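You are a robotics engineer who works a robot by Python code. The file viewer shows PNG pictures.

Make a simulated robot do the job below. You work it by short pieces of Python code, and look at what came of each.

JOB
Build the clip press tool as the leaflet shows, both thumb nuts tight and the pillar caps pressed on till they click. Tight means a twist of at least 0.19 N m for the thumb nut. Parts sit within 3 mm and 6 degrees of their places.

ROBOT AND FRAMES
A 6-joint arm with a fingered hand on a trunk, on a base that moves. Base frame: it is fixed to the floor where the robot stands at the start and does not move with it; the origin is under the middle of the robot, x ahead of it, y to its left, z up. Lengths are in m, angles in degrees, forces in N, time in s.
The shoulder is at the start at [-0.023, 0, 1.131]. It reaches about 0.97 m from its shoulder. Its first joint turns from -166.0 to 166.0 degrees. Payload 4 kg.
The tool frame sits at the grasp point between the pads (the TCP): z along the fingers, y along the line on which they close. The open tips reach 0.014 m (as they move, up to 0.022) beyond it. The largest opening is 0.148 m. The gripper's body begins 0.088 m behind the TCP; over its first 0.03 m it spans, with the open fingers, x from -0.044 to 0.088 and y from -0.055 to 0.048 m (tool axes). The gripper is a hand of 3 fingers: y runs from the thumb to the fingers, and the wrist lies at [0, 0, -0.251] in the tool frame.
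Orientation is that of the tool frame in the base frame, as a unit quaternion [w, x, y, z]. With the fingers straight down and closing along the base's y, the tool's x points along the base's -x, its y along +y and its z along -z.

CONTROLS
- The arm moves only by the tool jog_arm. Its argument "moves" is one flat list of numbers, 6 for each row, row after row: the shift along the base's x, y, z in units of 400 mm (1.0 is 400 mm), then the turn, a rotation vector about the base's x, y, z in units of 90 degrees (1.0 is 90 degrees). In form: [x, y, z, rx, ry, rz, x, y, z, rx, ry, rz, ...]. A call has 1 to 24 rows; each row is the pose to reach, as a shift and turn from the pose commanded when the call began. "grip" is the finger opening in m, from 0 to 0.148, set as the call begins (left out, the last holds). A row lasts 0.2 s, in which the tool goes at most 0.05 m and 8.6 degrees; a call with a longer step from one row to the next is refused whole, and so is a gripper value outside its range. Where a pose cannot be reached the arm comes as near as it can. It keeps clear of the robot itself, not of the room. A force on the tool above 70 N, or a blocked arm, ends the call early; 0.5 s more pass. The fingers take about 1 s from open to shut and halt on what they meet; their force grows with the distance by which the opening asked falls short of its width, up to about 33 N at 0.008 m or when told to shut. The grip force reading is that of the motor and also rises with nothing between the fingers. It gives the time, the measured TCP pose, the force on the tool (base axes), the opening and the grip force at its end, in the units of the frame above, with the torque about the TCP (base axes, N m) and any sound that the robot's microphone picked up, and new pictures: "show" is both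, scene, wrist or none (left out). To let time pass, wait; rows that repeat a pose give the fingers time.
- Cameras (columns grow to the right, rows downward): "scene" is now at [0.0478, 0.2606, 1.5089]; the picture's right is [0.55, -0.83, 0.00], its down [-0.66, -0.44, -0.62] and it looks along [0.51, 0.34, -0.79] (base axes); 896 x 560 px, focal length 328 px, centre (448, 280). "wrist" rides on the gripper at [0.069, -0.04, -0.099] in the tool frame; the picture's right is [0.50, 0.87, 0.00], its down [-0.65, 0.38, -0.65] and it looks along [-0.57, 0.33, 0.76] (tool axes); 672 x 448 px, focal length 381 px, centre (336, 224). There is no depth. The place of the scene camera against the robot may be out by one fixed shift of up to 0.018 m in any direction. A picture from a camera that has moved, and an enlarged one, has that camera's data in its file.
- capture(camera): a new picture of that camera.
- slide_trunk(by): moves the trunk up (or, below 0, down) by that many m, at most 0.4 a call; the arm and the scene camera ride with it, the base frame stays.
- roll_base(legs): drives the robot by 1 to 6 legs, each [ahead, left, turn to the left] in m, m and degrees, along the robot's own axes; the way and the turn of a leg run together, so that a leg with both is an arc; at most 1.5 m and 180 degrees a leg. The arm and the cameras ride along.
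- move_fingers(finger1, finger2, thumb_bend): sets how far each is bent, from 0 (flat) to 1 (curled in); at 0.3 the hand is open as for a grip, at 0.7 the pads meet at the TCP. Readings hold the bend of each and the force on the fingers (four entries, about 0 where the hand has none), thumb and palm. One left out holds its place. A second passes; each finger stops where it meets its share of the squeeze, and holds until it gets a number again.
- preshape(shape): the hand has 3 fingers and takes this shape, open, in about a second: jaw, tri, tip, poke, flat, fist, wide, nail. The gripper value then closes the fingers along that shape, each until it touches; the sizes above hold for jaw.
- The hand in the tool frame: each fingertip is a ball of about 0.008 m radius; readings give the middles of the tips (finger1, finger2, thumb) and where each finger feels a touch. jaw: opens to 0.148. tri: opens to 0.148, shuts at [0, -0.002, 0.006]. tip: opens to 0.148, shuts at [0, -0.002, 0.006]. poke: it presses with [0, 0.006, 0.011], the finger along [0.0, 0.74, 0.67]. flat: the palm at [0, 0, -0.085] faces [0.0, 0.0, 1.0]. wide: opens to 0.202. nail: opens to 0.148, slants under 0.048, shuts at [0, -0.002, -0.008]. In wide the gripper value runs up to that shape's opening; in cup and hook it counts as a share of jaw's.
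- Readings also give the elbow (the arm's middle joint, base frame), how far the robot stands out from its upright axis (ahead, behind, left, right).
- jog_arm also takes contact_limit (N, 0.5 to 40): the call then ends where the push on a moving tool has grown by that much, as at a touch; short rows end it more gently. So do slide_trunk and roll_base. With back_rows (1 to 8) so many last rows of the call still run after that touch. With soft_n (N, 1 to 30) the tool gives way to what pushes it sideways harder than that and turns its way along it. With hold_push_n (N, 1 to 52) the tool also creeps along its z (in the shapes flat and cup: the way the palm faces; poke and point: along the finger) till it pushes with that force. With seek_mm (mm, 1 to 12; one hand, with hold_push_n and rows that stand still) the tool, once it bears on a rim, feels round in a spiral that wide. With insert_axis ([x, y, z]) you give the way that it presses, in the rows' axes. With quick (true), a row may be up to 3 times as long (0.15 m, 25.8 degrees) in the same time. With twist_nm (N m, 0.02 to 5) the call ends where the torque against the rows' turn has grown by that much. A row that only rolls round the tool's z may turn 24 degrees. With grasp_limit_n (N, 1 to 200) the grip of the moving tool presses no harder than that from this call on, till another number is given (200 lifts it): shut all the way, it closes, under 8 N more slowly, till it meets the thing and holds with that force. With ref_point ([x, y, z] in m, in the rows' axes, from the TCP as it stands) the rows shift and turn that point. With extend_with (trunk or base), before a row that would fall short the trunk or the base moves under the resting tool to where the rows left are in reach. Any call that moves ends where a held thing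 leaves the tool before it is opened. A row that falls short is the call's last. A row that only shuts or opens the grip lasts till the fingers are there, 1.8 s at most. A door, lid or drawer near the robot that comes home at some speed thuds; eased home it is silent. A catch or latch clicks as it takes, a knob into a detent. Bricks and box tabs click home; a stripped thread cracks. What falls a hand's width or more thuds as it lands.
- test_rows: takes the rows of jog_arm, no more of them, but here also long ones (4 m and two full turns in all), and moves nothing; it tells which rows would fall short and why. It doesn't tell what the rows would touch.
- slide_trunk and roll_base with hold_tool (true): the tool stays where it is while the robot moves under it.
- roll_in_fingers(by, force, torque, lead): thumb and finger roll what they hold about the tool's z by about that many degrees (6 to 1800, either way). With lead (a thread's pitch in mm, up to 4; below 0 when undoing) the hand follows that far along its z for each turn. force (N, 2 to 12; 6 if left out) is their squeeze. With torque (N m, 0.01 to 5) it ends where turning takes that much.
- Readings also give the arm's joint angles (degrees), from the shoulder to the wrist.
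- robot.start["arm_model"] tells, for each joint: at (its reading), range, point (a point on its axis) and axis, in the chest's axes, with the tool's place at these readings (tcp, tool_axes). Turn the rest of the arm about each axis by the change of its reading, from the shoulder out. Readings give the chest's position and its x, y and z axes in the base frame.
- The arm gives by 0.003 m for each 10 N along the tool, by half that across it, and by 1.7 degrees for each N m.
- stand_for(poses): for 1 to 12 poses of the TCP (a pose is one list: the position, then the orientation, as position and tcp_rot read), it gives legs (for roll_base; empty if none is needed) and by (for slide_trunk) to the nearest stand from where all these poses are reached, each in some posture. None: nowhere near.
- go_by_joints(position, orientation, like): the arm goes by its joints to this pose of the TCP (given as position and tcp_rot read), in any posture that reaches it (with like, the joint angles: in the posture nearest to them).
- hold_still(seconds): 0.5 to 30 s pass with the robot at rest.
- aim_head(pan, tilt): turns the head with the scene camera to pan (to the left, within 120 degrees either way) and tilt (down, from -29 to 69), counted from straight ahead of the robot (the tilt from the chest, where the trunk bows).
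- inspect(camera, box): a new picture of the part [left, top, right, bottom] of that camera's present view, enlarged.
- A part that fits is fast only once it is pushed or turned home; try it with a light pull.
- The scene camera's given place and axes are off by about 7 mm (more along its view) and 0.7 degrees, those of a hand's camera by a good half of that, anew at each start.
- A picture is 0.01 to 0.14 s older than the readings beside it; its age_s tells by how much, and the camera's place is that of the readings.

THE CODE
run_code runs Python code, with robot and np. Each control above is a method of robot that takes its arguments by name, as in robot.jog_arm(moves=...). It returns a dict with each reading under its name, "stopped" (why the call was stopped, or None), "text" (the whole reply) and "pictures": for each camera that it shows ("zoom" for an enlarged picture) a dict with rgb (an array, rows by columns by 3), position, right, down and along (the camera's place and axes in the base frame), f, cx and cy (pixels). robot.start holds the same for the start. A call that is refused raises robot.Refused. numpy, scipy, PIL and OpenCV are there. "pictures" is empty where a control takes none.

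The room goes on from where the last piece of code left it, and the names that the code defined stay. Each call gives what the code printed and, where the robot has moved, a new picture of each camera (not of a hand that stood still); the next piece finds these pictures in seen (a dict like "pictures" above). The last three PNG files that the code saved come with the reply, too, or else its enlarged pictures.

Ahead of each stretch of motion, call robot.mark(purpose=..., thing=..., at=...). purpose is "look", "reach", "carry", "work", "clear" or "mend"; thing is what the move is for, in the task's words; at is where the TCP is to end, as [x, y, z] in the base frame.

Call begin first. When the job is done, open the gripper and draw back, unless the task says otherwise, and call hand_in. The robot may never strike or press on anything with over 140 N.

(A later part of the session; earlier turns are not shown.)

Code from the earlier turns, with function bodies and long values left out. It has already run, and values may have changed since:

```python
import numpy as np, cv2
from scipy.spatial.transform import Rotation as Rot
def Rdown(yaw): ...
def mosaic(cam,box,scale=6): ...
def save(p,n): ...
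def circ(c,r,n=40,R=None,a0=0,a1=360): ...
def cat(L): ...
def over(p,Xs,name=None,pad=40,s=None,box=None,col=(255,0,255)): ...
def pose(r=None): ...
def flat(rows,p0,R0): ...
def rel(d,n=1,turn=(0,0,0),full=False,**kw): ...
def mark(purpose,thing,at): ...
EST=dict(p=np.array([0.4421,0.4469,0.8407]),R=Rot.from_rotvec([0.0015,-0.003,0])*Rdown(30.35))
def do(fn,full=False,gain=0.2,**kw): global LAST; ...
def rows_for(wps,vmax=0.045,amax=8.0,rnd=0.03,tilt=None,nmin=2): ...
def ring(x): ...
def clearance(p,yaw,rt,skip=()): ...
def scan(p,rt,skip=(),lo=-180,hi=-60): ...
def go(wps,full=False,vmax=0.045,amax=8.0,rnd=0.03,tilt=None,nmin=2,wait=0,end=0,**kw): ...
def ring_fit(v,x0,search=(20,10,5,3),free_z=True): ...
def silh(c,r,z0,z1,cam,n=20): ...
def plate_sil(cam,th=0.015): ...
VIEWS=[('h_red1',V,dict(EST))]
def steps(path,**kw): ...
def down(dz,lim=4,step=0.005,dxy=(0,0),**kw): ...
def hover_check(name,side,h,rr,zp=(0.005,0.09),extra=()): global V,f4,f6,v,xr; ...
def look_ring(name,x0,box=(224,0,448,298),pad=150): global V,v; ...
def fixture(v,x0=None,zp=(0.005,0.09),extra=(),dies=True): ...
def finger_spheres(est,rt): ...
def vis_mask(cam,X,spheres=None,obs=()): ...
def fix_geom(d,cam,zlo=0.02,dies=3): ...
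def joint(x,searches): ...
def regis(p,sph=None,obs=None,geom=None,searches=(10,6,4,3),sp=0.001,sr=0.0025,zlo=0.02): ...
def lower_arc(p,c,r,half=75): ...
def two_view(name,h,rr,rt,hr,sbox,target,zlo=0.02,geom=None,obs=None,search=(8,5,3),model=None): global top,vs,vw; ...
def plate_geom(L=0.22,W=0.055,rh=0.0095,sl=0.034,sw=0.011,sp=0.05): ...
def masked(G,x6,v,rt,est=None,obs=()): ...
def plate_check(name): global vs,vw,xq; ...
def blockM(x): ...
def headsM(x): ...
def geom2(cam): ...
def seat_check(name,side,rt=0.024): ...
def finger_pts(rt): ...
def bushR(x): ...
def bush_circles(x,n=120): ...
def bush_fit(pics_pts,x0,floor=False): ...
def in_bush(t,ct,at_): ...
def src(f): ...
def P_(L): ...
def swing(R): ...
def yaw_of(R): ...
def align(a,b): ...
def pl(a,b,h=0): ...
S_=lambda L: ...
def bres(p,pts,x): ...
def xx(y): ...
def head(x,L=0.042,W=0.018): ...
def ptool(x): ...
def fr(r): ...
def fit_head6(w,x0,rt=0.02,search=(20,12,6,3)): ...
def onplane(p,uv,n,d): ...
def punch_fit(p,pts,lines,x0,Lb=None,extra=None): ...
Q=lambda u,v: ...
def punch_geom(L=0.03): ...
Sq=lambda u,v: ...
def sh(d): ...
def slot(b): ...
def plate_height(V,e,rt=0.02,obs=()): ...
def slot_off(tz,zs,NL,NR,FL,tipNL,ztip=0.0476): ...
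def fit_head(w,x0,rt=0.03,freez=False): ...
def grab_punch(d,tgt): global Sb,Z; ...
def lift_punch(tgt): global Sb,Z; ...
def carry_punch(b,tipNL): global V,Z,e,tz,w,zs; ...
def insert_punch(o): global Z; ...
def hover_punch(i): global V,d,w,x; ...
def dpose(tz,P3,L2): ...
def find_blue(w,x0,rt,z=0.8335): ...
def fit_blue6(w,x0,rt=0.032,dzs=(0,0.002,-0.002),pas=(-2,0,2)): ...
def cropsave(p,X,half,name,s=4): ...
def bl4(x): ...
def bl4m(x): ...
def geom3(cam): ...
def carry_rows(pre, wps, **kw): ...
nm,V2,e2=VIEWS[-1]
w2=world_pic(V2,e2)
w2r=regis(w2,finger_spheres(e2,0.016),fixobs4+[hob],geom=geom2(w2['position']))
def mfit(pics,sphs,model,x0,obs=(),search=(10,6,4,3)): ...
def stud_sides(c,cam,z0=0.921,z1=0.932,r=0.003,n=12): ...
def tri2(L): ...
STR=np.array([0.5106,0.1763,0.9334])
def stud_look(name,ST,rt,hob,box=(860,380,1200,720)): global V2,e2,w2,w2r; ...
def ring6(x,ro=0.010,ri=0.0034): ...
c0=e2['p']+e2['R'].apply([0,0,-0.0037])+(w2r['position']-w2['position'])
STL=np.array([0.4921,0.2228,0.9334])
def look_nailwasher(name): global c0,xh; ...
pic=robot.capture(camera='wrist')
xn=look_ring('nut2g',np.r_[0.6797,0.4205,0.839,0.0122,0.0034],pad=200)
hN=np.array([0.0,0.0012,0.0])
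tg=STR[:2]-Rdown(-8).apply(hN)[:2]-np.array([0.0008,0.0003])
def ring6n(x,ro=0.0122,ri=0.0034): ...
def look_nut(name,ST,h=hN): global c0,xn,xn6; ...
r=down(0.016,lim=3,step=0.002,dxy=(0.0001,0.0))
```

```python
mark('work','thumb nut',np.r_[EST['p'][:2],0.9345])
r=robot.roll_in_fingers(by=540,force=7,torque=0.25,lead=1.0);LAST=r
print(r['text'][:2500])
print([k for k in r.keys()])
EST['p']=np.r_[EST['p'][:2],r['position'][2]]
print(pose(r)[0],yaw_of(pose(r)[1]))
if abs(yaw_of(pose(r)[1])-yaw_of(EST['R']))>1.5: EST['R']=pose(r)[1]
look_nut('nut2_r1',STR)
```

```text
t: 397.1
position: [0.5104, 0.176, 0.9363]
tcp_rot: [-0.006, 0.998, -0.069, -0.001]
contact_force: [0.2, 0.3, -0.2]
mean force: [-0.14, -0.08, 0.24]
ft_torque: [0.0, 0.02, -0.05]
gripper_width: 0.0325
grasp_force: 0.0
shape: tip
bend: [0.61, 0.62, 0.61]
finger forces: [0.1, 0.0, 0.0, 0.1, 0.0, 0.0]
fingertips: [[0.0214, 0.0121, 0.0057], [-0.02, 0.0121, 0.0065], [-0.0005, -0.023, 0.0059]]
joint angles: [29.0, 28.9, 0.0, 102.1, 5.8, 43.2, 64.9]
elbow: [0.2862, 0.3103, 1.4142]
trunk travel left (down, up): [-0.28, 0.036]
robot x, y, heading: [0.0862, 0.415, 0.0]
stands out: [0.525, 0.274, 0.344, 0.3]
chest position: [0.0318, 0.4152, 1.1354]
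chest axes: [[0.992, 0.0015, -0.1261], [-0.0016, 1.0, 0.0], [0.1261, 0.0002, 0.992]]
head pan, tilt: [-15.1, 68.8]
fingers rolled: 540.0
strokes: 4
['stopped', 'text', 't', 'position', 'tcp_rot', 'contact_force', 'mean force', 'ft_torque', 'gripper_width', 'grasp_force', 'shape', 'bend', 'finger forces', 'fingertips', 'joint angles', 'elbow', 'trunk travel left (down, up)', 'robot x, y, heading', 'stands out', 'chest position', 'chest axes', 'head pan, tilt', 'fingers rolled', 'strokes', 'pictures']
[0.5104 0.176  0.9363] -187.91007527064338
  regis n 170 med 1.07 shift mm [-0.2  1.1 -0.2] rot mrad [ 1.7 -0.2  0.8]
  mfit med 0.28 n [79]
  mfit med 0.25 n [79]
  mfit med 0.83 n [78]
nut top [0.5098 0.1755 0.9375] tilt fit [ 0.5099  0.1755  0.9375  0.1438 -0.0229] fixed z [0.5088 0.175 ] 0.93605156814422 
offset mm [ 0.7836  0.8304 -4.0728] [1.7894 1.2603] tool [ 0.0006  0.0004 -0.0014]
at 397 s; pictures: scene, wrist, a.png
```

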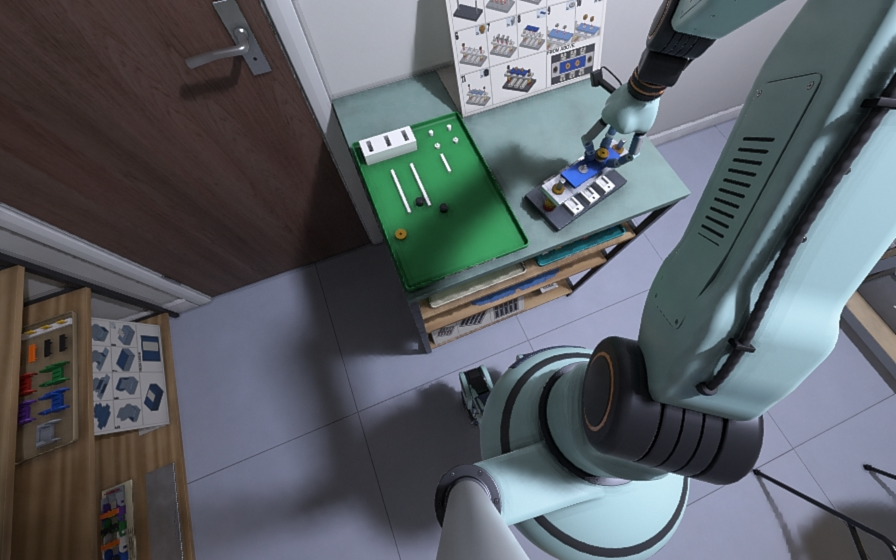

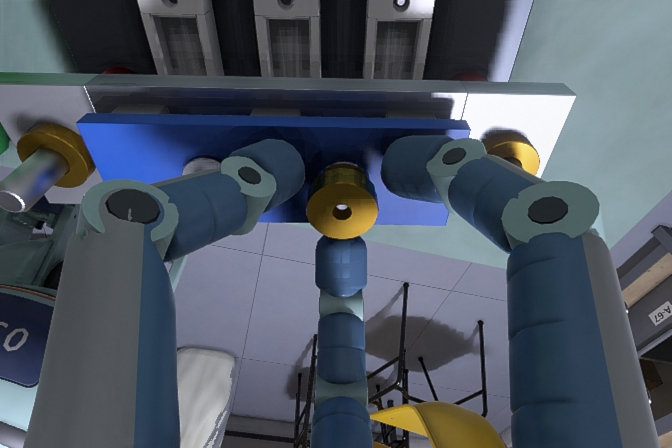

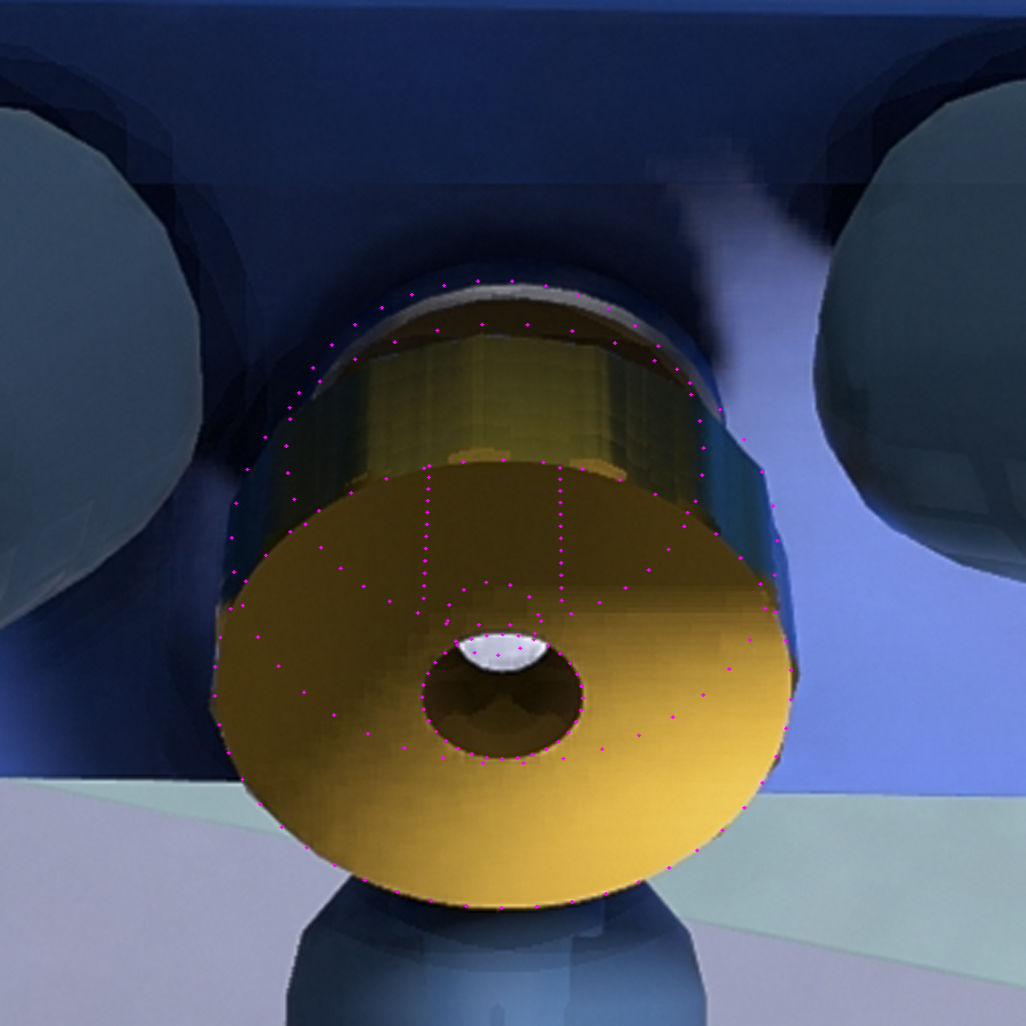

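```python
r=robot.jog_arm(moves=[0.0]*6,grasp_limit_n=18)
r=robot.roll_in_fingers(by=1260,force=11,torque=0.25,lead=1.0);LAST=r
print(r['text'][:2500])
EST['p']=np.r_[pose(r)[0]];EST['R']=pose(r)[1]
print(pose(r)[0],yaw_of(pose(r)[1]))
look_nut('nut2_r2',STR)
```

```text
t: 473.3
position: [0.5105, 0.1773, 0.9324]
tcp_rot: [-0.007, 0.715, -0.699, -0.007]
contact_force: [-0.2, 0.0, 1.3]
mean force: [-0.14, -0.4, 0.02]
ft_torque: [-0.06, -0.01, 0.01]
gripper_width: 0.0325
grasp_force: 0.0
shape: tip
bend: [0.62, 0.62, 0.61]
finger forces: [0.9, 0.1, 0.0, 0.0, 0.0, 0.0]
fingertips: [[0.0204, 0.0113, 0.0053], [-0.0197, 0.0125, 0.0059], [0.0, -0.0235, 0.005]]
touch: [[0.0185, 0.009, 0.0135], -, -]
joint angles: [29.2, 29.4, 0.0, 102.1, 6.7, 42.8, 145.0]
elbow: [0.2918, 0.3083, 1.4125]
trunk travel left (down, up): [-0.28, 0.036]
robot x, y, heading: [0.0862, 0.415, 0.0]
stands out: [0.492, 0.274, 0.344, 0.335]
chest position: [0.0318, 0.4152, 1.1354]
chest axes: [[0.992, 0.0015, -0.1261], [-0.0016, 1.0, 0.0], [0.1261, 0.0002, 0.992]]
head pan, tilt: [-15.1, 68.8]
fingers rolled: 967.0
strokes: 8
stopped: the twist at the wrist rose to the torque asked for
[0.5105 0.1773 0.9324] 91.29659596814713
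  regis n 224 med 0.48 shift mm [ 0.4  0.1 -0.9] rot mrad [1.  0.9 2.5]
  mfit med 0.26 n [80]
  mfit med 0.22 n [80]
  mfit med 1.69 n [65]
nut top [0.5099 0.1763 0.9346] tilt fit [ 0.5099  0.1763  0.9346  0.1446 -0.3291] fixed z [0.5085 0.1786] 0.9315493117776189 
offset mm [ 0.708  -0.0164 -1.162 ] [ 2.0688 -2.2944] tool [ 0.001  0.001 -0.003]
at 473 s; pictures: scene, wrist, a.png
```

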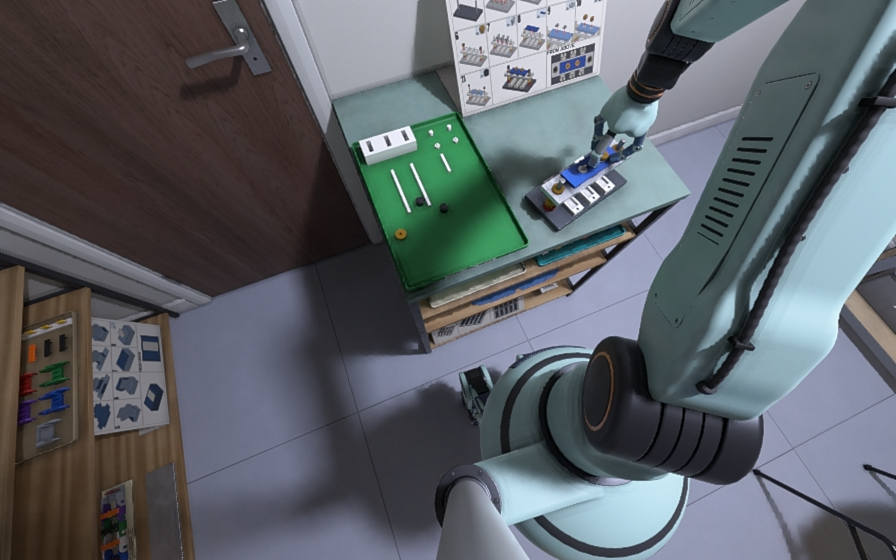

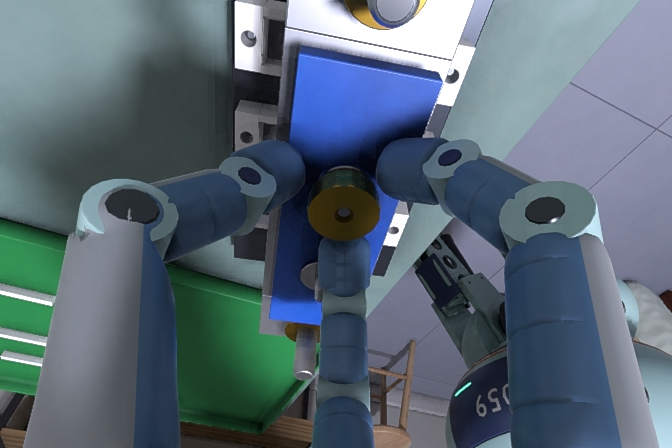

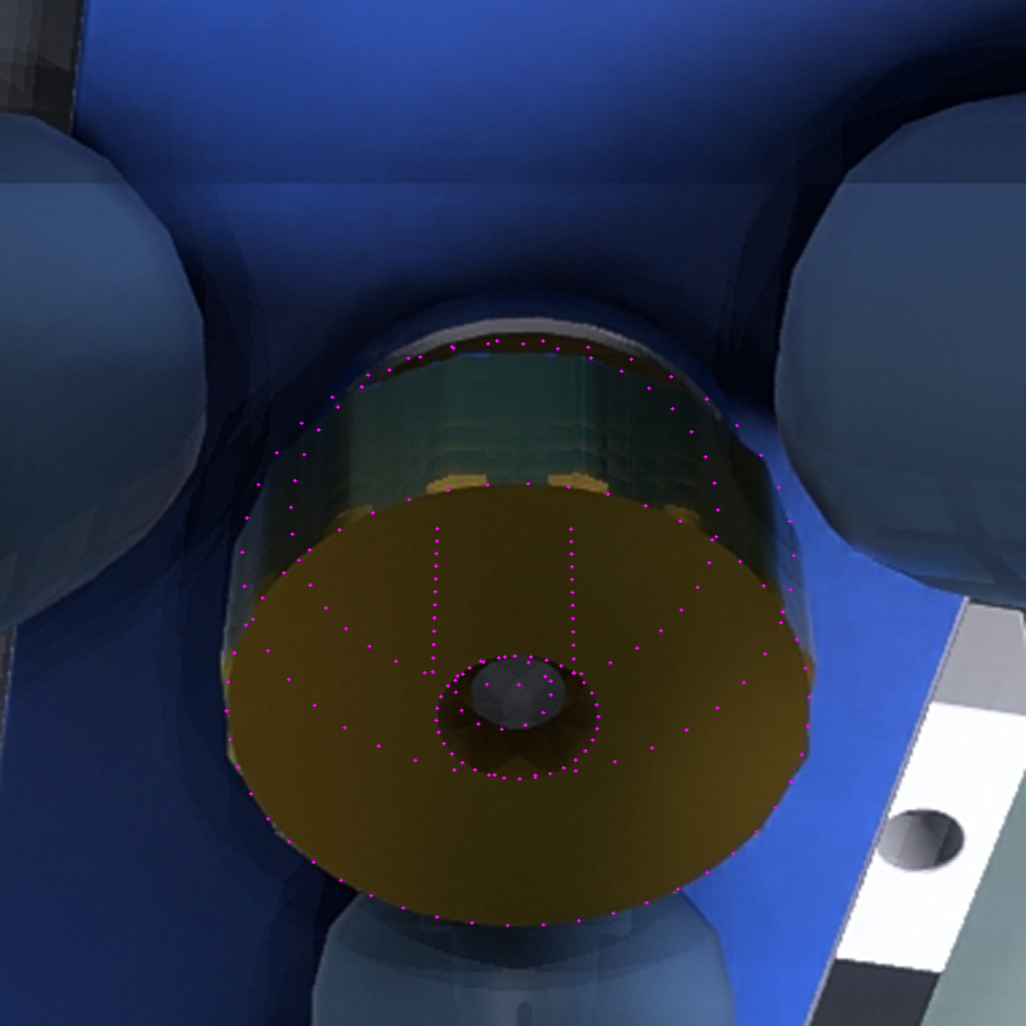

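```python
R1=Rdown(-232)
dR=(R1*EST['R'].inv()).as_rotvec(degrees=True);print(dR)
tgt=np.r_[np.array([0.5101,0.1763])-R1.apply([0.0003,0.0011,0])[:2],0.9350]
d=tgt-EST['p'];print(d)
mv=[]
for i in range(1,6):
    f=i/5;g=min(1,i/2)
    mv+=list(d*g/0.4)+list(dR*f/90)
r=do(robot.jog_arm,True,moves=[float(x) for x in mv]);fr(r)
r=rel([0,0,0],4,grip=0,grasp_limit_n=16);fr(r);print(r['ft_torque'],r.get('mean force'))
y0=yaw_of(pose(r)[1])
r=rel([0,0,0],20,turn=(0,0,-32),twist_nm=0.25);fr(r);print(r['text'][-700:]);print(r['ft_torque'],'turned',y0-yaw_of(pose(r)[1]))
look_nut('nut2_r3',STR)
```

```text
[-1.0912 -0.3757 36.7022]
[ 0.0003 -0.0001  0.0026]
t 474.7 p [0.51   0.1767 0.9358] yaw -231.95 zax [ 0.0018 -0.0009] F [-0.9, 0.7, 0.3] T [-0.03, 0.05, -0.01] w 0.0312 g 0.1 stop None
    tips [[0.0196, 0.0119, 0.0058], [-0.0207, 0.0113, 0.0057], [0.0001, -0.0242, 0.0059]] ff [0.1, 0.0, 0.0, 0.0, 0.0, 0.0] bend [0.62, 0.62, 0.62] J [28.7, 28.8, 0.0, 102.7, 5.3, 42.2, 109.6]
    meas-est mm [-0.8 -0.5  0.8] deg [-0.05 -0.1   0.05]
   F [-0.9, 0.7, 0.3] ff [0.1, 0.0, 0.0, 0.0, 0.0, 0.0] bend [0.62, 0.62, 0.62] tips [[0.0196, 0.0119, 0.0058], [-0.0207, 0.0113, 0.0057], [0.0001, -0.0242, 0.0059]] touch None g 0.1 p [0.51, 0.1767, 0.9358]
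t 476.3 p [0.5102 0.1763 0.9345] yaw -232.05 zax [ 0.0018 -0.0009] F [-0.5, 0.5, -0.2] T [0.01, -0.05, 0.02] w 0.019 g 16.2 stop None
    {'mean force': [0.42, -0.03, -0.02], 'touch': [[0.011, 0.0059, 0.0065], [-0.0106, 0.006, 0.0059], [0.0004, -0.0117, 0.0067]]}
    meas-est mm [-0.4 -0.8 -0.7] deg [-0.04 -0.08 -0.06]
   F [-0.5, 0.5, -0.2] ff [14.1, 13.1, 0.1, 0.0, 14.6, 0.0] bend [0.65, 0.65, 0.65] tips [[0.0144, 0.0078, 0.0063], [-0.0149, 0.0088, 0.0046], [0.0001, -0.0163, 0.0051]] touch [[0.011, 0.0059, 0.0065], [-0.0106, 0.006, 0.0059], [0.0004, -0.0117, 0.0067]] g 16.2 p [0.5102, 0.1763, 0.9345]
[0.01, -0.05, 0.02] [0.42, -0.03, -0.02]
t 479.8 p [0.5114 0.177  0.9338] yaw -245.92 zax [ 0.005  -0.0033] F [3.1, 0.6, -0.2] T [-0.03, 0.01, 0.2] w 0.0197 g 16.3 stop stopped in row 10: the torque grew by the amount asked; the commanded pose is now the measured one
    {'touch': [[0.0118, 0.0069, 0.006], [-0.0123, 0.0029, 0.0051], [0.0019, -0.009, 0.005]]}
   F [3.1, 0.6, -0.2] ff [18.2, 12.7, 0.1, 0.1, 13.0, 0.0] bend [0.64, 0.66, 0.65] tips [[0.0172, 0.0084, 0.0058], [-0.0178, 0.0037, 0.0052], [-0.0002, -0.0149, 0.005]] touch [[0.0118, 0.0069, 0.006], [-0.0123, 0.0029, 0.0051], [0.0019, -0.009, 0.005]] g 16.3 p [0.5114, 0.177, 0.9338]
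: [[0.0172, 0.0084, 0.0058], [-0.0178, 0.0037, 0.0052], [-0.0002, -0.0149, 0.005]]
touch: [[0.0118, 0.0069, 0.006], [-0.0123, 0.0029, 0.0051], [0.0019, -0.009, 0.005]]
joint angles: [28.6, 28.8, 0.0, 102.8, 5.3, 41.8, 123.7]
elbow: [0.287, 0.3112, 1.4147]
joints allow a turn about the tool's z of: [40.0, -290.0]
trunk travel left (down, up): [-0.28, 0.036]
robot x, y, heading: [0.0862, 0.415, 0.0]
stands out: [0.516, 0.274, 0.344, 0.309]
chest position: [0.0321, 0.4153, 1.1355]
chest axes: [[0.992, 0.0016, -0.1264], [-0.0016, 1.0, -0.0001], [0.1264, 0.0003, 0.992]]
head pan, tilt: [-15.1, 68.8]
stopped in row 10: the torque grew by the amount asked; the commanded pose is now the measured one
[-0.03, 0.01, 0.2] turned 13.863622383081776
  regis n 203 med 0.72 shift mm [ 0.5  1.  -0.3] rot mrad [-3.   0.5  1.8]
  mfit med 1.16 n [31]
  mfit med 0.82 n [35]
  mfit med 0.99 n [35]
nut top [0.5069 0.1795 0.9288] tilt fit [0.5047 0.1809 0.9257 4.0866 1.8463] fixed z [0.5102 0.1774] 0.9334662774656166 
offset mm [ 3.6973 -3.1692  4.6281] [ 0.4177 -1.1439] tool [-0.0034  0.004   0.0047]
at 480 s; pictures: scene, wrist, a.png
```

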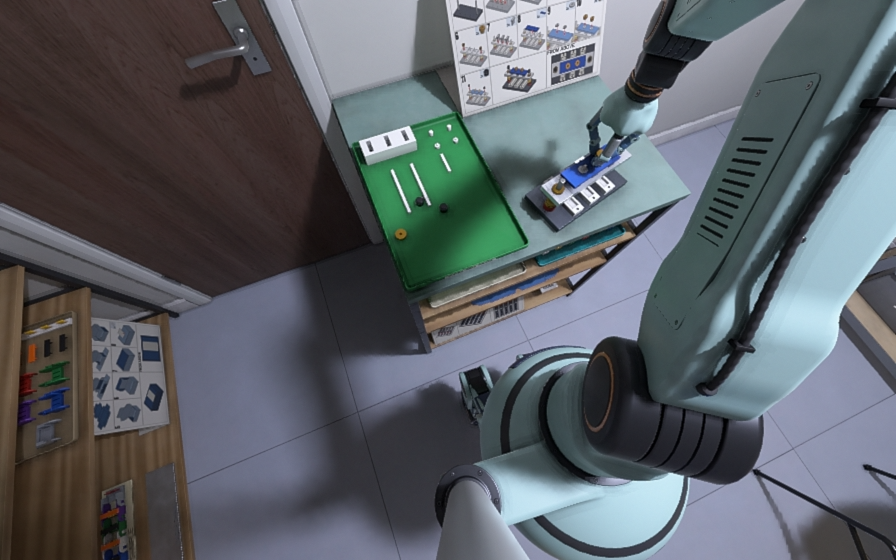

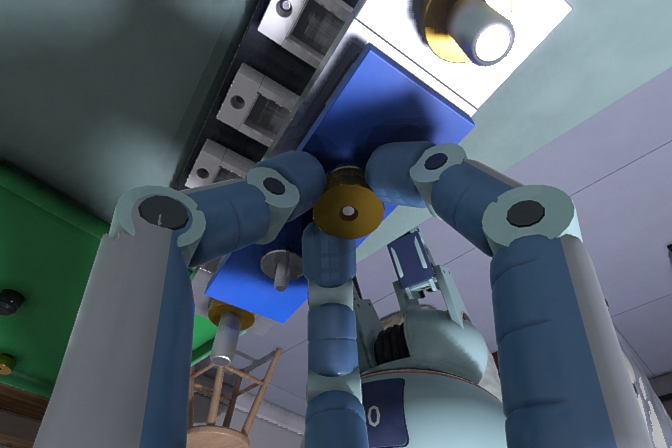

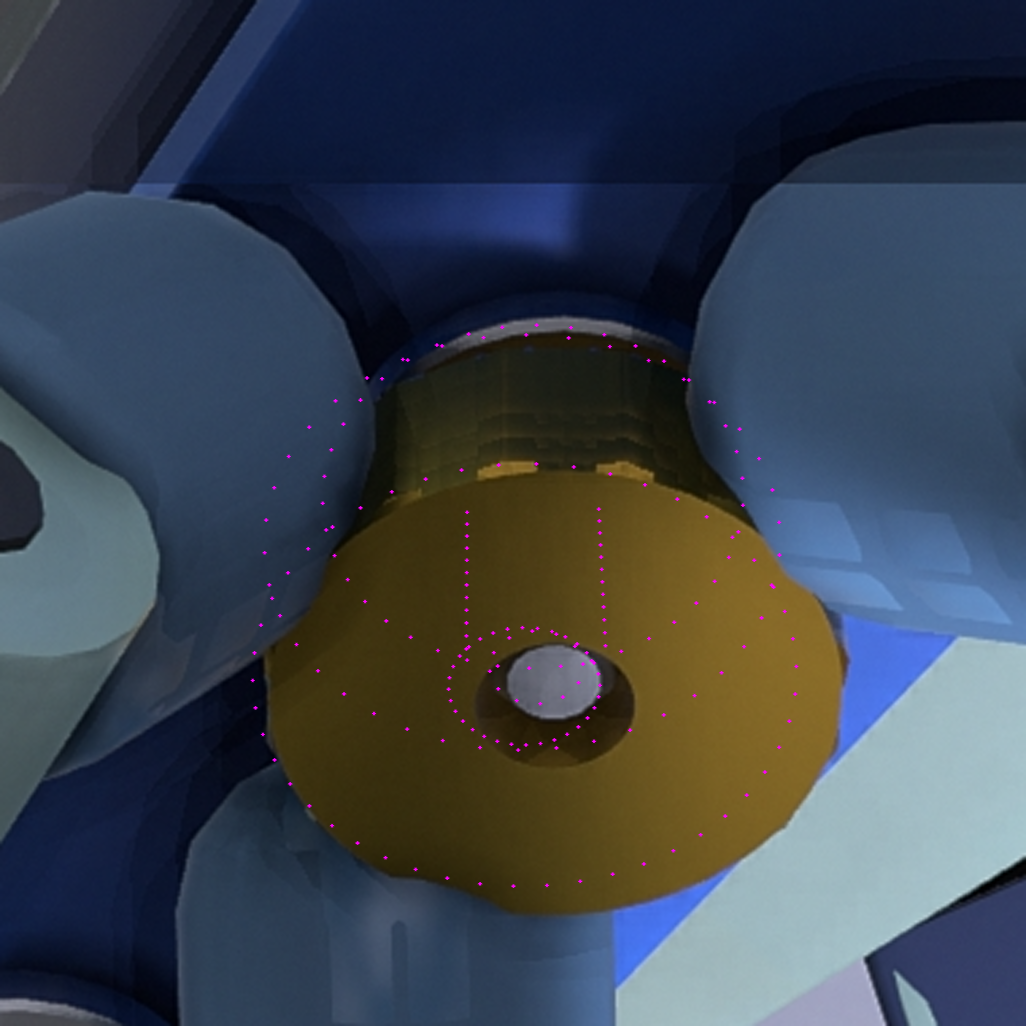

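```python
r=rel([0,0,0],3,turn=(0,0,-4.5),twist_nm=0.15);fr(r)
T=[r['ft_torque']]
for i in range(2):
    r=robot.hold_still(seconds=0.5);T.append(r['ft_torque'])
print(np.array(T),r['mean force'],yaw_of(pose(r)[1]));print(r['text'][:420])
V=mosaic('wrist',[224,0,448,298],3)
save(cv2.resize(V['rgb'][380:760,168:548],(1026,1026),interpolation=cv2.INTER_CUBIC),'a.png')
```

```text
t 480.7 p [0.5113 0.1776 0.9334] yaw -250.46 zax [ 0.0082 -0.0058] F [4.2, 1.6, -0.2] T [0.0, -0.01, 0.17] w 0.019 g 15.8 stop None
    {'touch': [[0.012, 0.0082, 0.0056], [-0.0113, 0.0053, 0.0051], [0.0, -0.0087, 0.0055]]}
    meas-est mm [-0.1  0.6 -0.4] deg [-0.12 -0.2  -0.04]
   F [4.2, 1.6, -0.2] ff [18.0, 15.2, 0.0, 0.0, 12.1, 0.1] bend [0.64, 0.66, 0.66] tips [[0.017, 0.0084, 0.0062], [-0.0161, 0.0072, 0.0057], [0.0, -0.0137, 0.0041]] touch [[0.012, 0.0082, 0.0056], [-0.0113, 0.0053, 0.0051], [0.0, -0.0087, 0.0055]] g 15.8 p [0.5113, 0.1776, 0.9334]
[[ 0.   -0.01  0.17]
 [-0.02  0.02  0.13]
 [-0.02 -0.02  0.11]] [4.28, 1.6, -0.17] -250.6224268792664
t: 481.7
position: [0.5112, 0.1775, 0.9334]
tcp_rot: [0.0, 0.816, -0.578, 0.005]
contact_force: [4.5, 2.1, 0.1]
mean force: [4.28, 1.6, -0.17]
ft_torque: [-0.02, -0.02, 0.11]
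gripper_width: 0.0195
grasp_force: 16.1
shape: tip
bend: [0.64, 0.65, 0.65]
finger forces: [18.5, 15.9, 0.1, 0.1, 11.1, 0.0]
fingertips: [[0.0171, 0.0092, 0.0051], [-0.0161, 0.0072, 0.0057], [0.0, -0.0137, 0.0041]]
touch: [[0.0123, 0.0085, 0.006
at 482 s; pictures: scene, wrist, a.png
```

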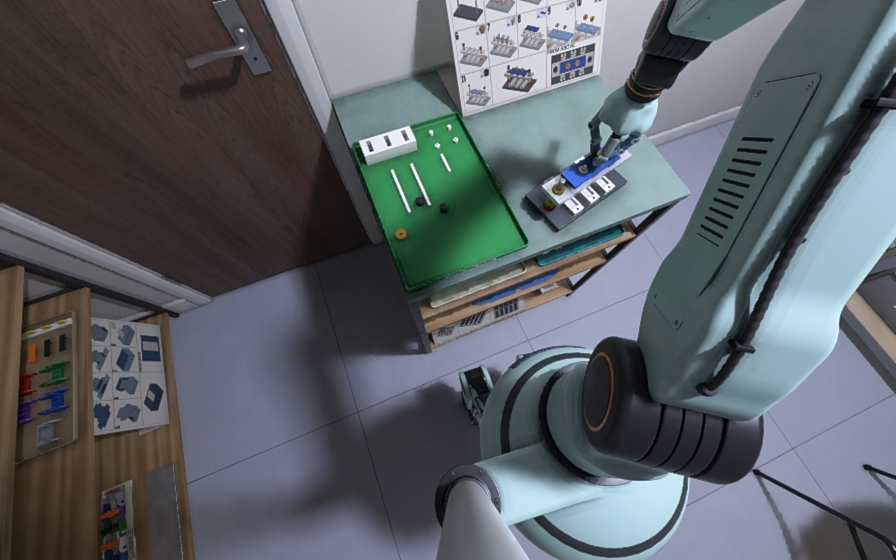

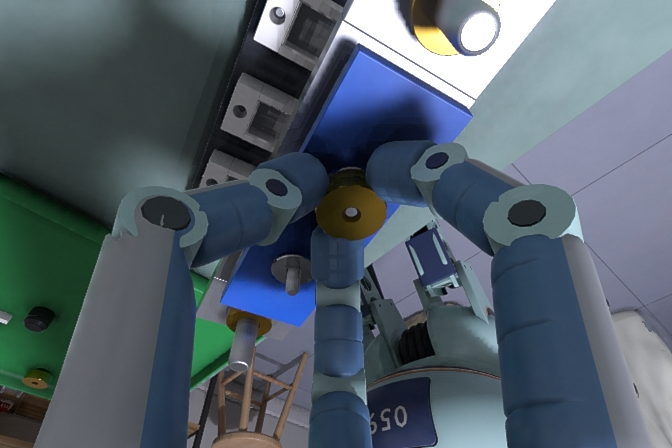

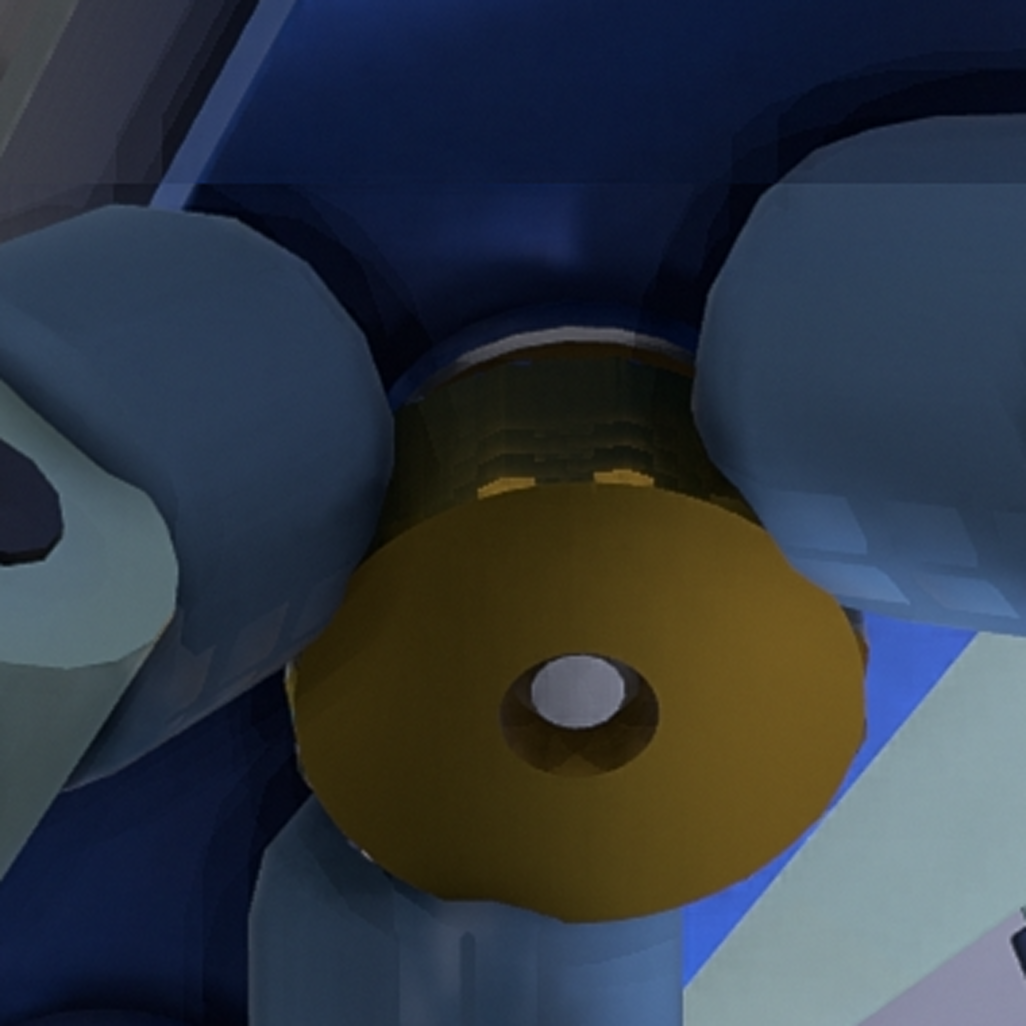

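```python
mark('clear','thumb nut',[0.5108,0.177,0.975])
r=rel([0,0,0],1,grip=0.033);fr(r)
EST['p'],EST['R']=pose(r)
NUT1=np.array([0.4861,0.6289,0.839])
mark('reach','thumb nut',np.r_[NUT1[:2],0.84])
rows=rows_for([(np.r_[EST['p'][:2],0.975],-246),(np.r_[0.50,0.40,0.975],-185),(np.r_[NUT1[:2],0.91],-118),(np.r_[NUT1[:2],0.864],-112)],0.045,8.0,0.03,None,2)
print(len(rows),[(np.round(p_[2],3),round(yaw_of(R_))) for p_,R_ in rows[:4]])
print(robot.test_rows(moves=flat(rows[:24],EST['p'],EST['R']))['text'][:400])
r=go([(np.r_[EST['p'][:2],0.975],-246),(np.r_[0.50,0.40,0.975],-185),(np.r_[NUT1[:2],0.91],-118),(np.r_[NUT1[:2],0.864],-112)]);fr(r)
xn=look_ring('nut1',np.r_[NUT1,0.0122,0.0034],pad=200)
```

```text
t 483.9 p [0.5118 0.1778 0.9334] yaw -250.62 zax [ 0.0077 -0.003 ] F [-0.1, -1.0, -0.1] T [0.0, -0.03, 0.0] w 0.0322 g 0.0 stop None
    {'mean force': [0.29, 0.16, 0.19]}
    meas-est mm [ 0.4  0.8 -0.4] deg [ 0.04 -0.17 -0.2 ]
   F [-0.1, -1.0, -0.1] ff [0.1, 0.0, 0.0, 0.0, 0.1, 0.0] bend [0.61, 0.61, 0.61] tips [[0.0212, 0.0118, 0.0062], [-0.0218, 0.0134, 0.0061], [0.0005, -0.0251, 0.0056]] touch None g 0.0 p [0.5118, 0.1778, 0.9334]
20 [(np.float64(0.955), -248), (np.float64(0.974), -241), (np.float64(0.975), -233), (np.float64(0.975), -225)]
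every row is in reach
fingertips at the last pose, as now bent (base frame): [[0.504, 0.643, 0.858], [0.488, 0.603, 0.858], [0.461, 0.638, 0.858]]
t 488.3 p [0.4845 0.6277 0.8641] yaw -112.17 zax [ 0.0022 -0.0033] F [-0.4, 0.5, -0.1] T [-0.01, -0.03, -0.02] w 0.032 g 0.0 stop None
    meas-est mm [-1.6 -1.2  0.1] deg [-0.19 -0.13 -0.17]
   F [-0.4, 0.5, -0.1] ff [0.1, 0.0, 0.0, 0.0, 0.0, 0.0] bend [0.61, 0.61, 0.62] tips [[0.0212, 0.0118, 0.0062], [-0.0214, 0.0132, 0.0059], [0.0005, -0.0251, 0.0056]] touch None g 0.0 p [0.4845, 0.6277, 0.8641]
  fit med 0.21 px, inl 79/80
  fit med 0.06 px, inl 79/80
nut1 [0.4861 0.6289 0.839 ] free z [0.4873 0.6298 0.8396] fixed z [0.4874 0.6294 0.839  0.0123 0.0033] tool [0.0013 0.0012 0.025 ]
at 488 s; pictures: scene, wrist, a.png
```

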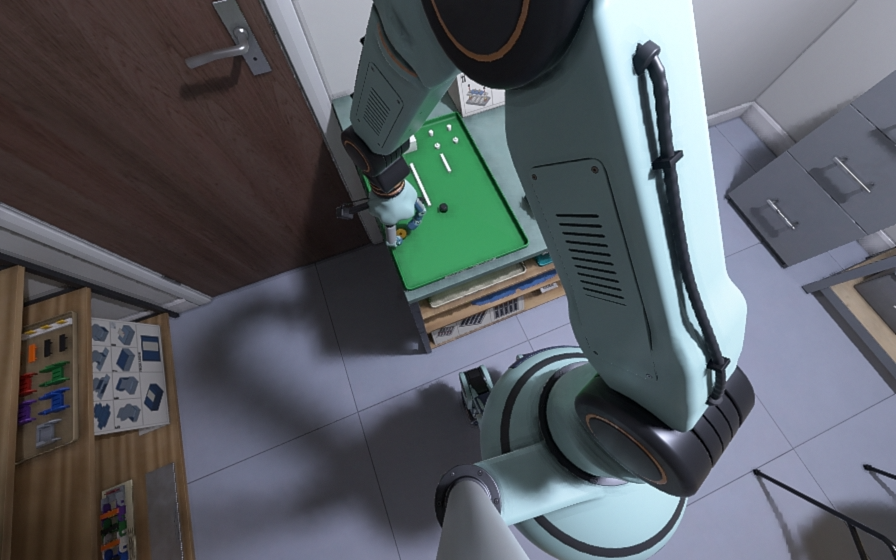

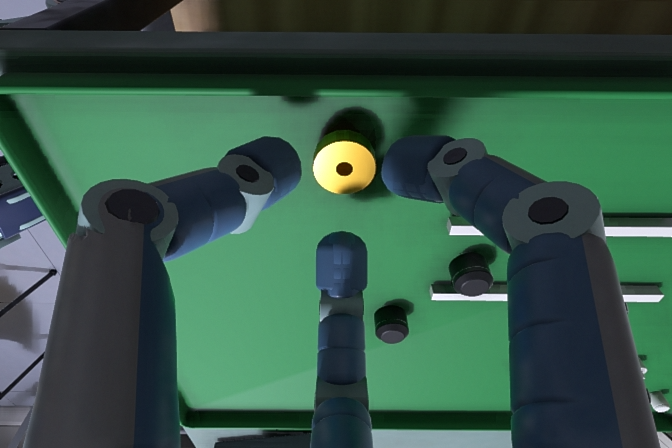

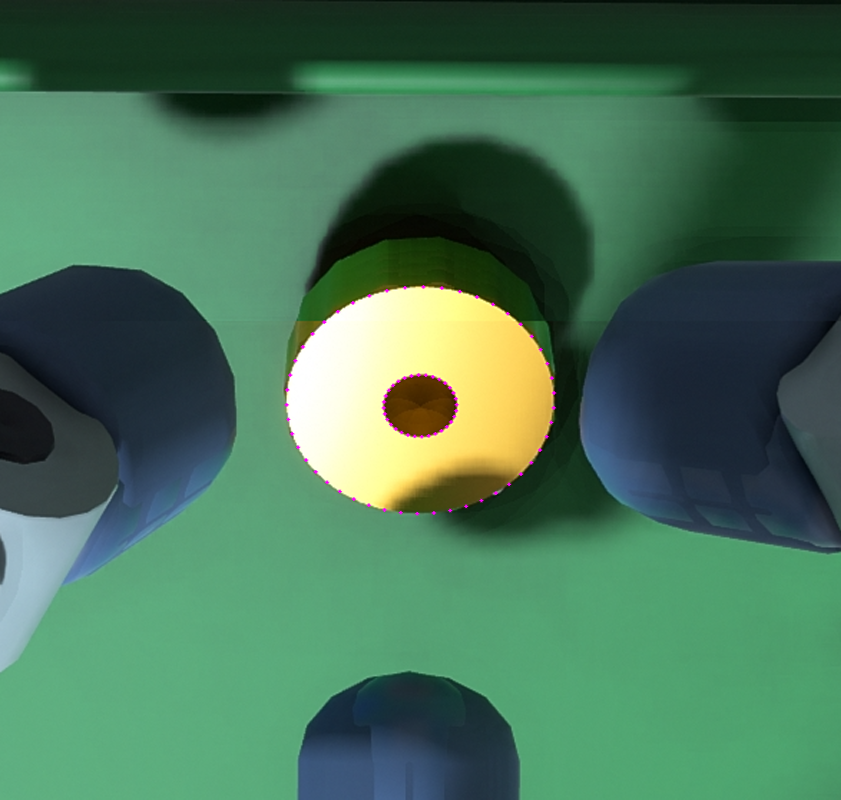

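```python
CV=mosaic('wrist',[336,150,672,448],3);CVe=dict(EST);VIEWS.append(('caps',CV,CVe))
save(CV['rgb'][100:700,0:900],'b.png')
d=EST['R'].apply([0.0009,0.0007,0])[:2]
r=down(EST['p'][2]-0.8398,lim=3,step=0.005,dxy=d);fr(r)
if r['position'][2]<0.8415:
    r=rel([0,0,0],4,grip=0,grasp_limit_n=9);fr(r)
xn=look_ring('nut1g',np.r_[0.4874,0.6294,0.839,0.0122,0.0034],pad=200)
```

```text
t 489.8 p [0.4854 0.6281 0.8409] yaw -112.17 zax [ 0.0022 -0.0033] F [0.5, -0.5, 0.1] T [-0.02, 0.02, 0.01] w 0.032 g 0.1 stop None
    tips [[0.0212, 0.0118, 0.0062], [-0.0214, 0.0132, 0.0059], [0.0005, -0.0251, 0.0056]] ff [0.0, 0.0, 0.0, 0.0, 0.0, 0.1] bend [0.61, 0.61, 0.62] J [-26.7, 36.3, 0.0, 110.0, -7.4, 27.4, 55.5]
    meas-est mm [-1.4 -1.1  1.1] deg [-0.15 -0.1  -0.14]
    went 23.1 of 24.2 mm
   F [0.5, -0.5, 0.1] ff [0.0, 0.0, 0.0, 0.0, 0.0, 0.1] bend [0.61, 0.61, 0.62] tips [[0.0212, 0.0118, 0.0062], [-0.0214, 0.0132, 0.0059], [0.0005, -0.0251, 0.0056]] touch None g 0.1 p [0.4854, 0.6281, 0.8409]
t 491.1 p [0.4853 0.6281 0.8405] yaw -112.17 zax [ 0.0022 -0.0033] F [0.3, 0.2, 0.4] T [0.03, -0.03, -0.03] w 0.0187 g 6.3 stop None
    {'mean force': [0.03, 0.11, 0.2], 'touch': [[0.0129, 0.0057, 0.0062], [-0.0093, 0.0073, 0.0051], [-0.0007, -0.0115, 0.0064]]}
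    meas-est mm [-1.2 -0.9  0.5] deg [-0.12 -0.08 -0.11]
   F [0.3, 0.2, 0.4] ff [5.7, 5.5, 0.0, 0.0, 5.8, 0.1] bend [0.64, 0.65, 0.65] tips [[0.0157, 0.0102, 0.0057], [-0.0144, 0.0095, 0.0059], [-0.0002, -0.0166, 0.0062]] touch [[0.0129, 0.0057, 0.0062], [-0.0093, 0.0073, 0.0051], [-0.0007, -0.0115, 0.0064]] g 6.3 p [0.4853, 0.6281, 0.8405]
  fit med 0.37 px, inl 73/80
  fit med 0.10 px, inl 73/80
nut1g [0.4874 0.6294 0.839 ] free z [0.4877 0.6294 0.8401] fixed z [0.4878 0.6285 0.839  0.0123 0.0034] tool [0.0003 0.0015 0.0011]
at 491 s; pictures: scene, wrist, b.png, a.png
```

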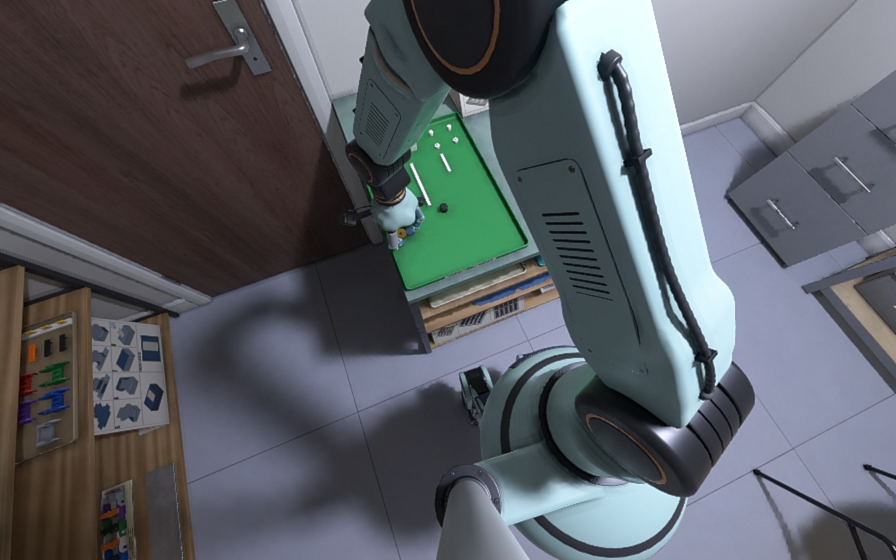

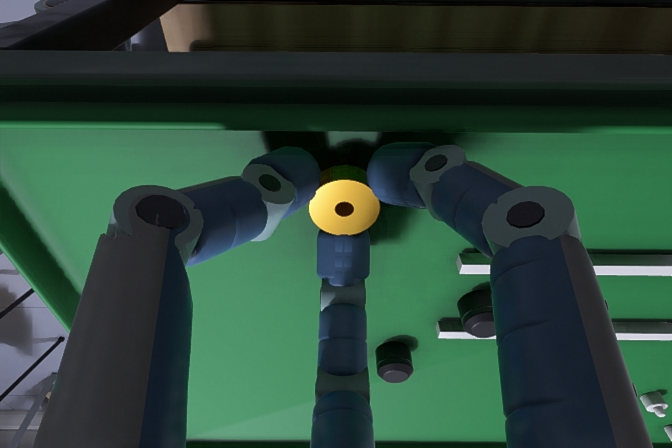

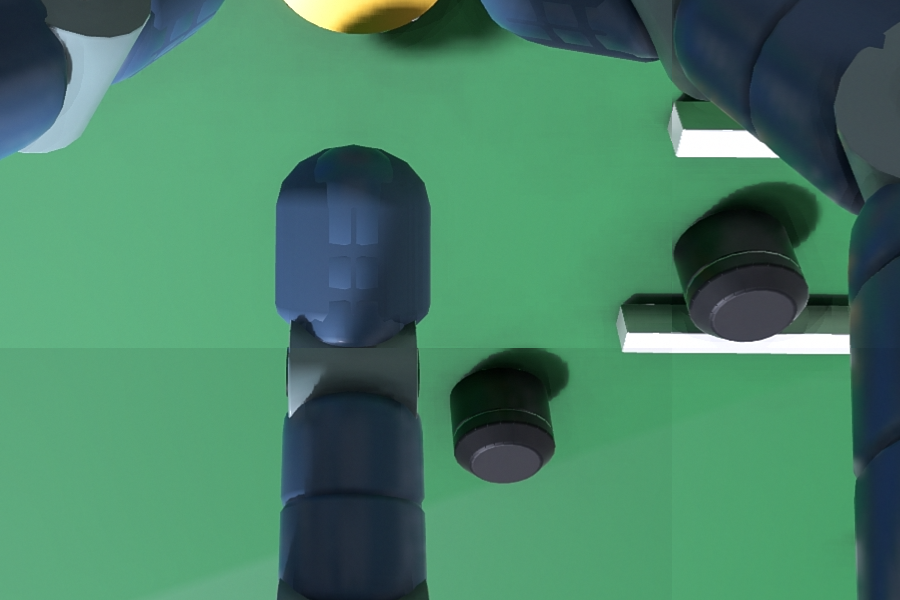

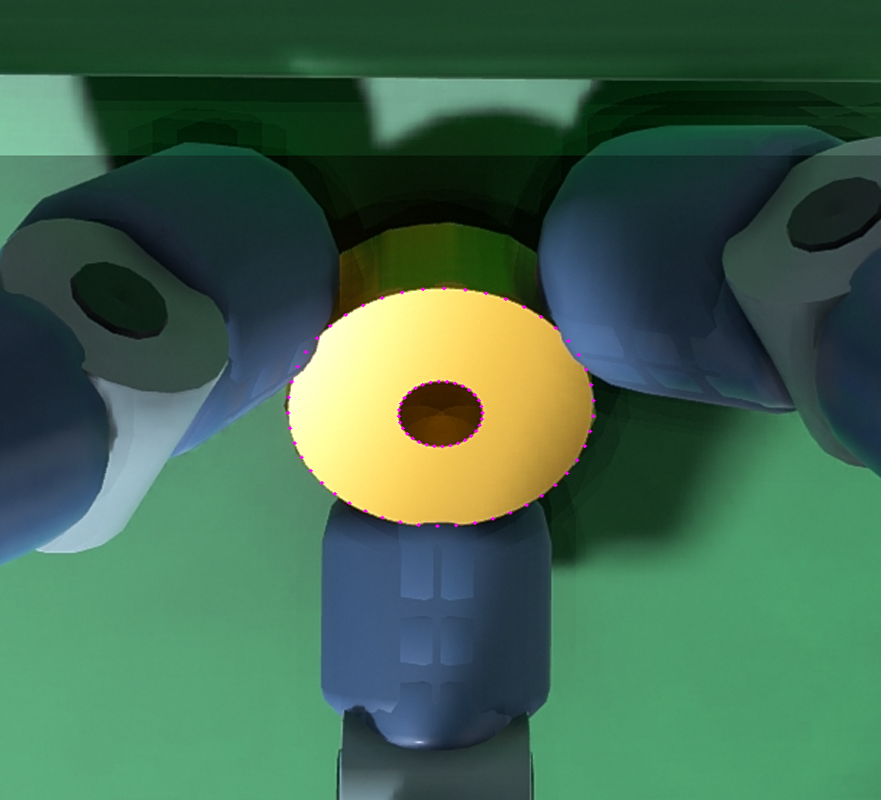

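```python
hN1=np.array([0.0008,0.0012,0.0003])
tg=STL[:2]-Rdown(-8).apply(hN1)[:2]-np.array([0.0008,0.0003])
mark('carry','thumb nut',np.r_[tg,0.938])
r=carry_rows([0.008],[(np.r_[EST['p'][:2],0.89],-108),(np.r_[0.489,0.40,0.975],-50),(np.r_[tg,0.975],-8),(np.r_[tg,0.9525],-8)]);fr(r)
look_nut('nut1_h',STL,hN1)
```

```text
t 495.0 p [0.4923 0.2212 0.9524] yaw -8.26 zax [0.0003 0.004 ] F [0.5, -0.5, -0.7] T [-0.02, 0.0, 0.01] w 0.0204 g 9.4 stop None
    {'touch': [[0.0108, 0.0055, 0.0059], [-0.0098, 0.0068, 0.0058], [-0.0007, -0.0123, 0.0059]]}
    meas-est mm [ 0.4 -0.  -0.1] deg [ 0.23 -0.02 -0.26]
   F [0.5, -0.5, -0.7] ff [8.4, 7.4, 0.0, 0.0, 8.4, 0.1] bend [0.65, 0.65, 0.65] tips [[0.0157, 0.0102, 0.0057], [-0.0153, 0.0095, 0.0046], [-0.0002, -0.0166, 0.0062]] touch [[0.0108, 0.0055, 0.0059], [-0.0098, 0.0068, 0.0058], [-0.0007, -0.0123, 0.0059]] g 9.4 p [0.4923, 0.2212, 0.9524]
  regis n 190 med 0.73 shift mm [ 0.7  0.6 -0.1] rot mrad [1.2 1.6 3.9]
  mfit med 0.24 n [76]
  mfit med 0.15 n [74]
  mfit med 0.21 n [71]
nut top [0.4918 0.2229 0.9531] tilt fit [ 0.4924  0.2232  0.9522  0.2782 -0.9473] fixed z [0.4925 0.2233] 0.9520422016217798 
offset mm [  0.3256  -0.1358 -19.6757] [-0.4417 -0.4707] tool [ 0.0011  0.001  -0.0007]
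at 495 s; pictures: scene, wrist, a.png
```

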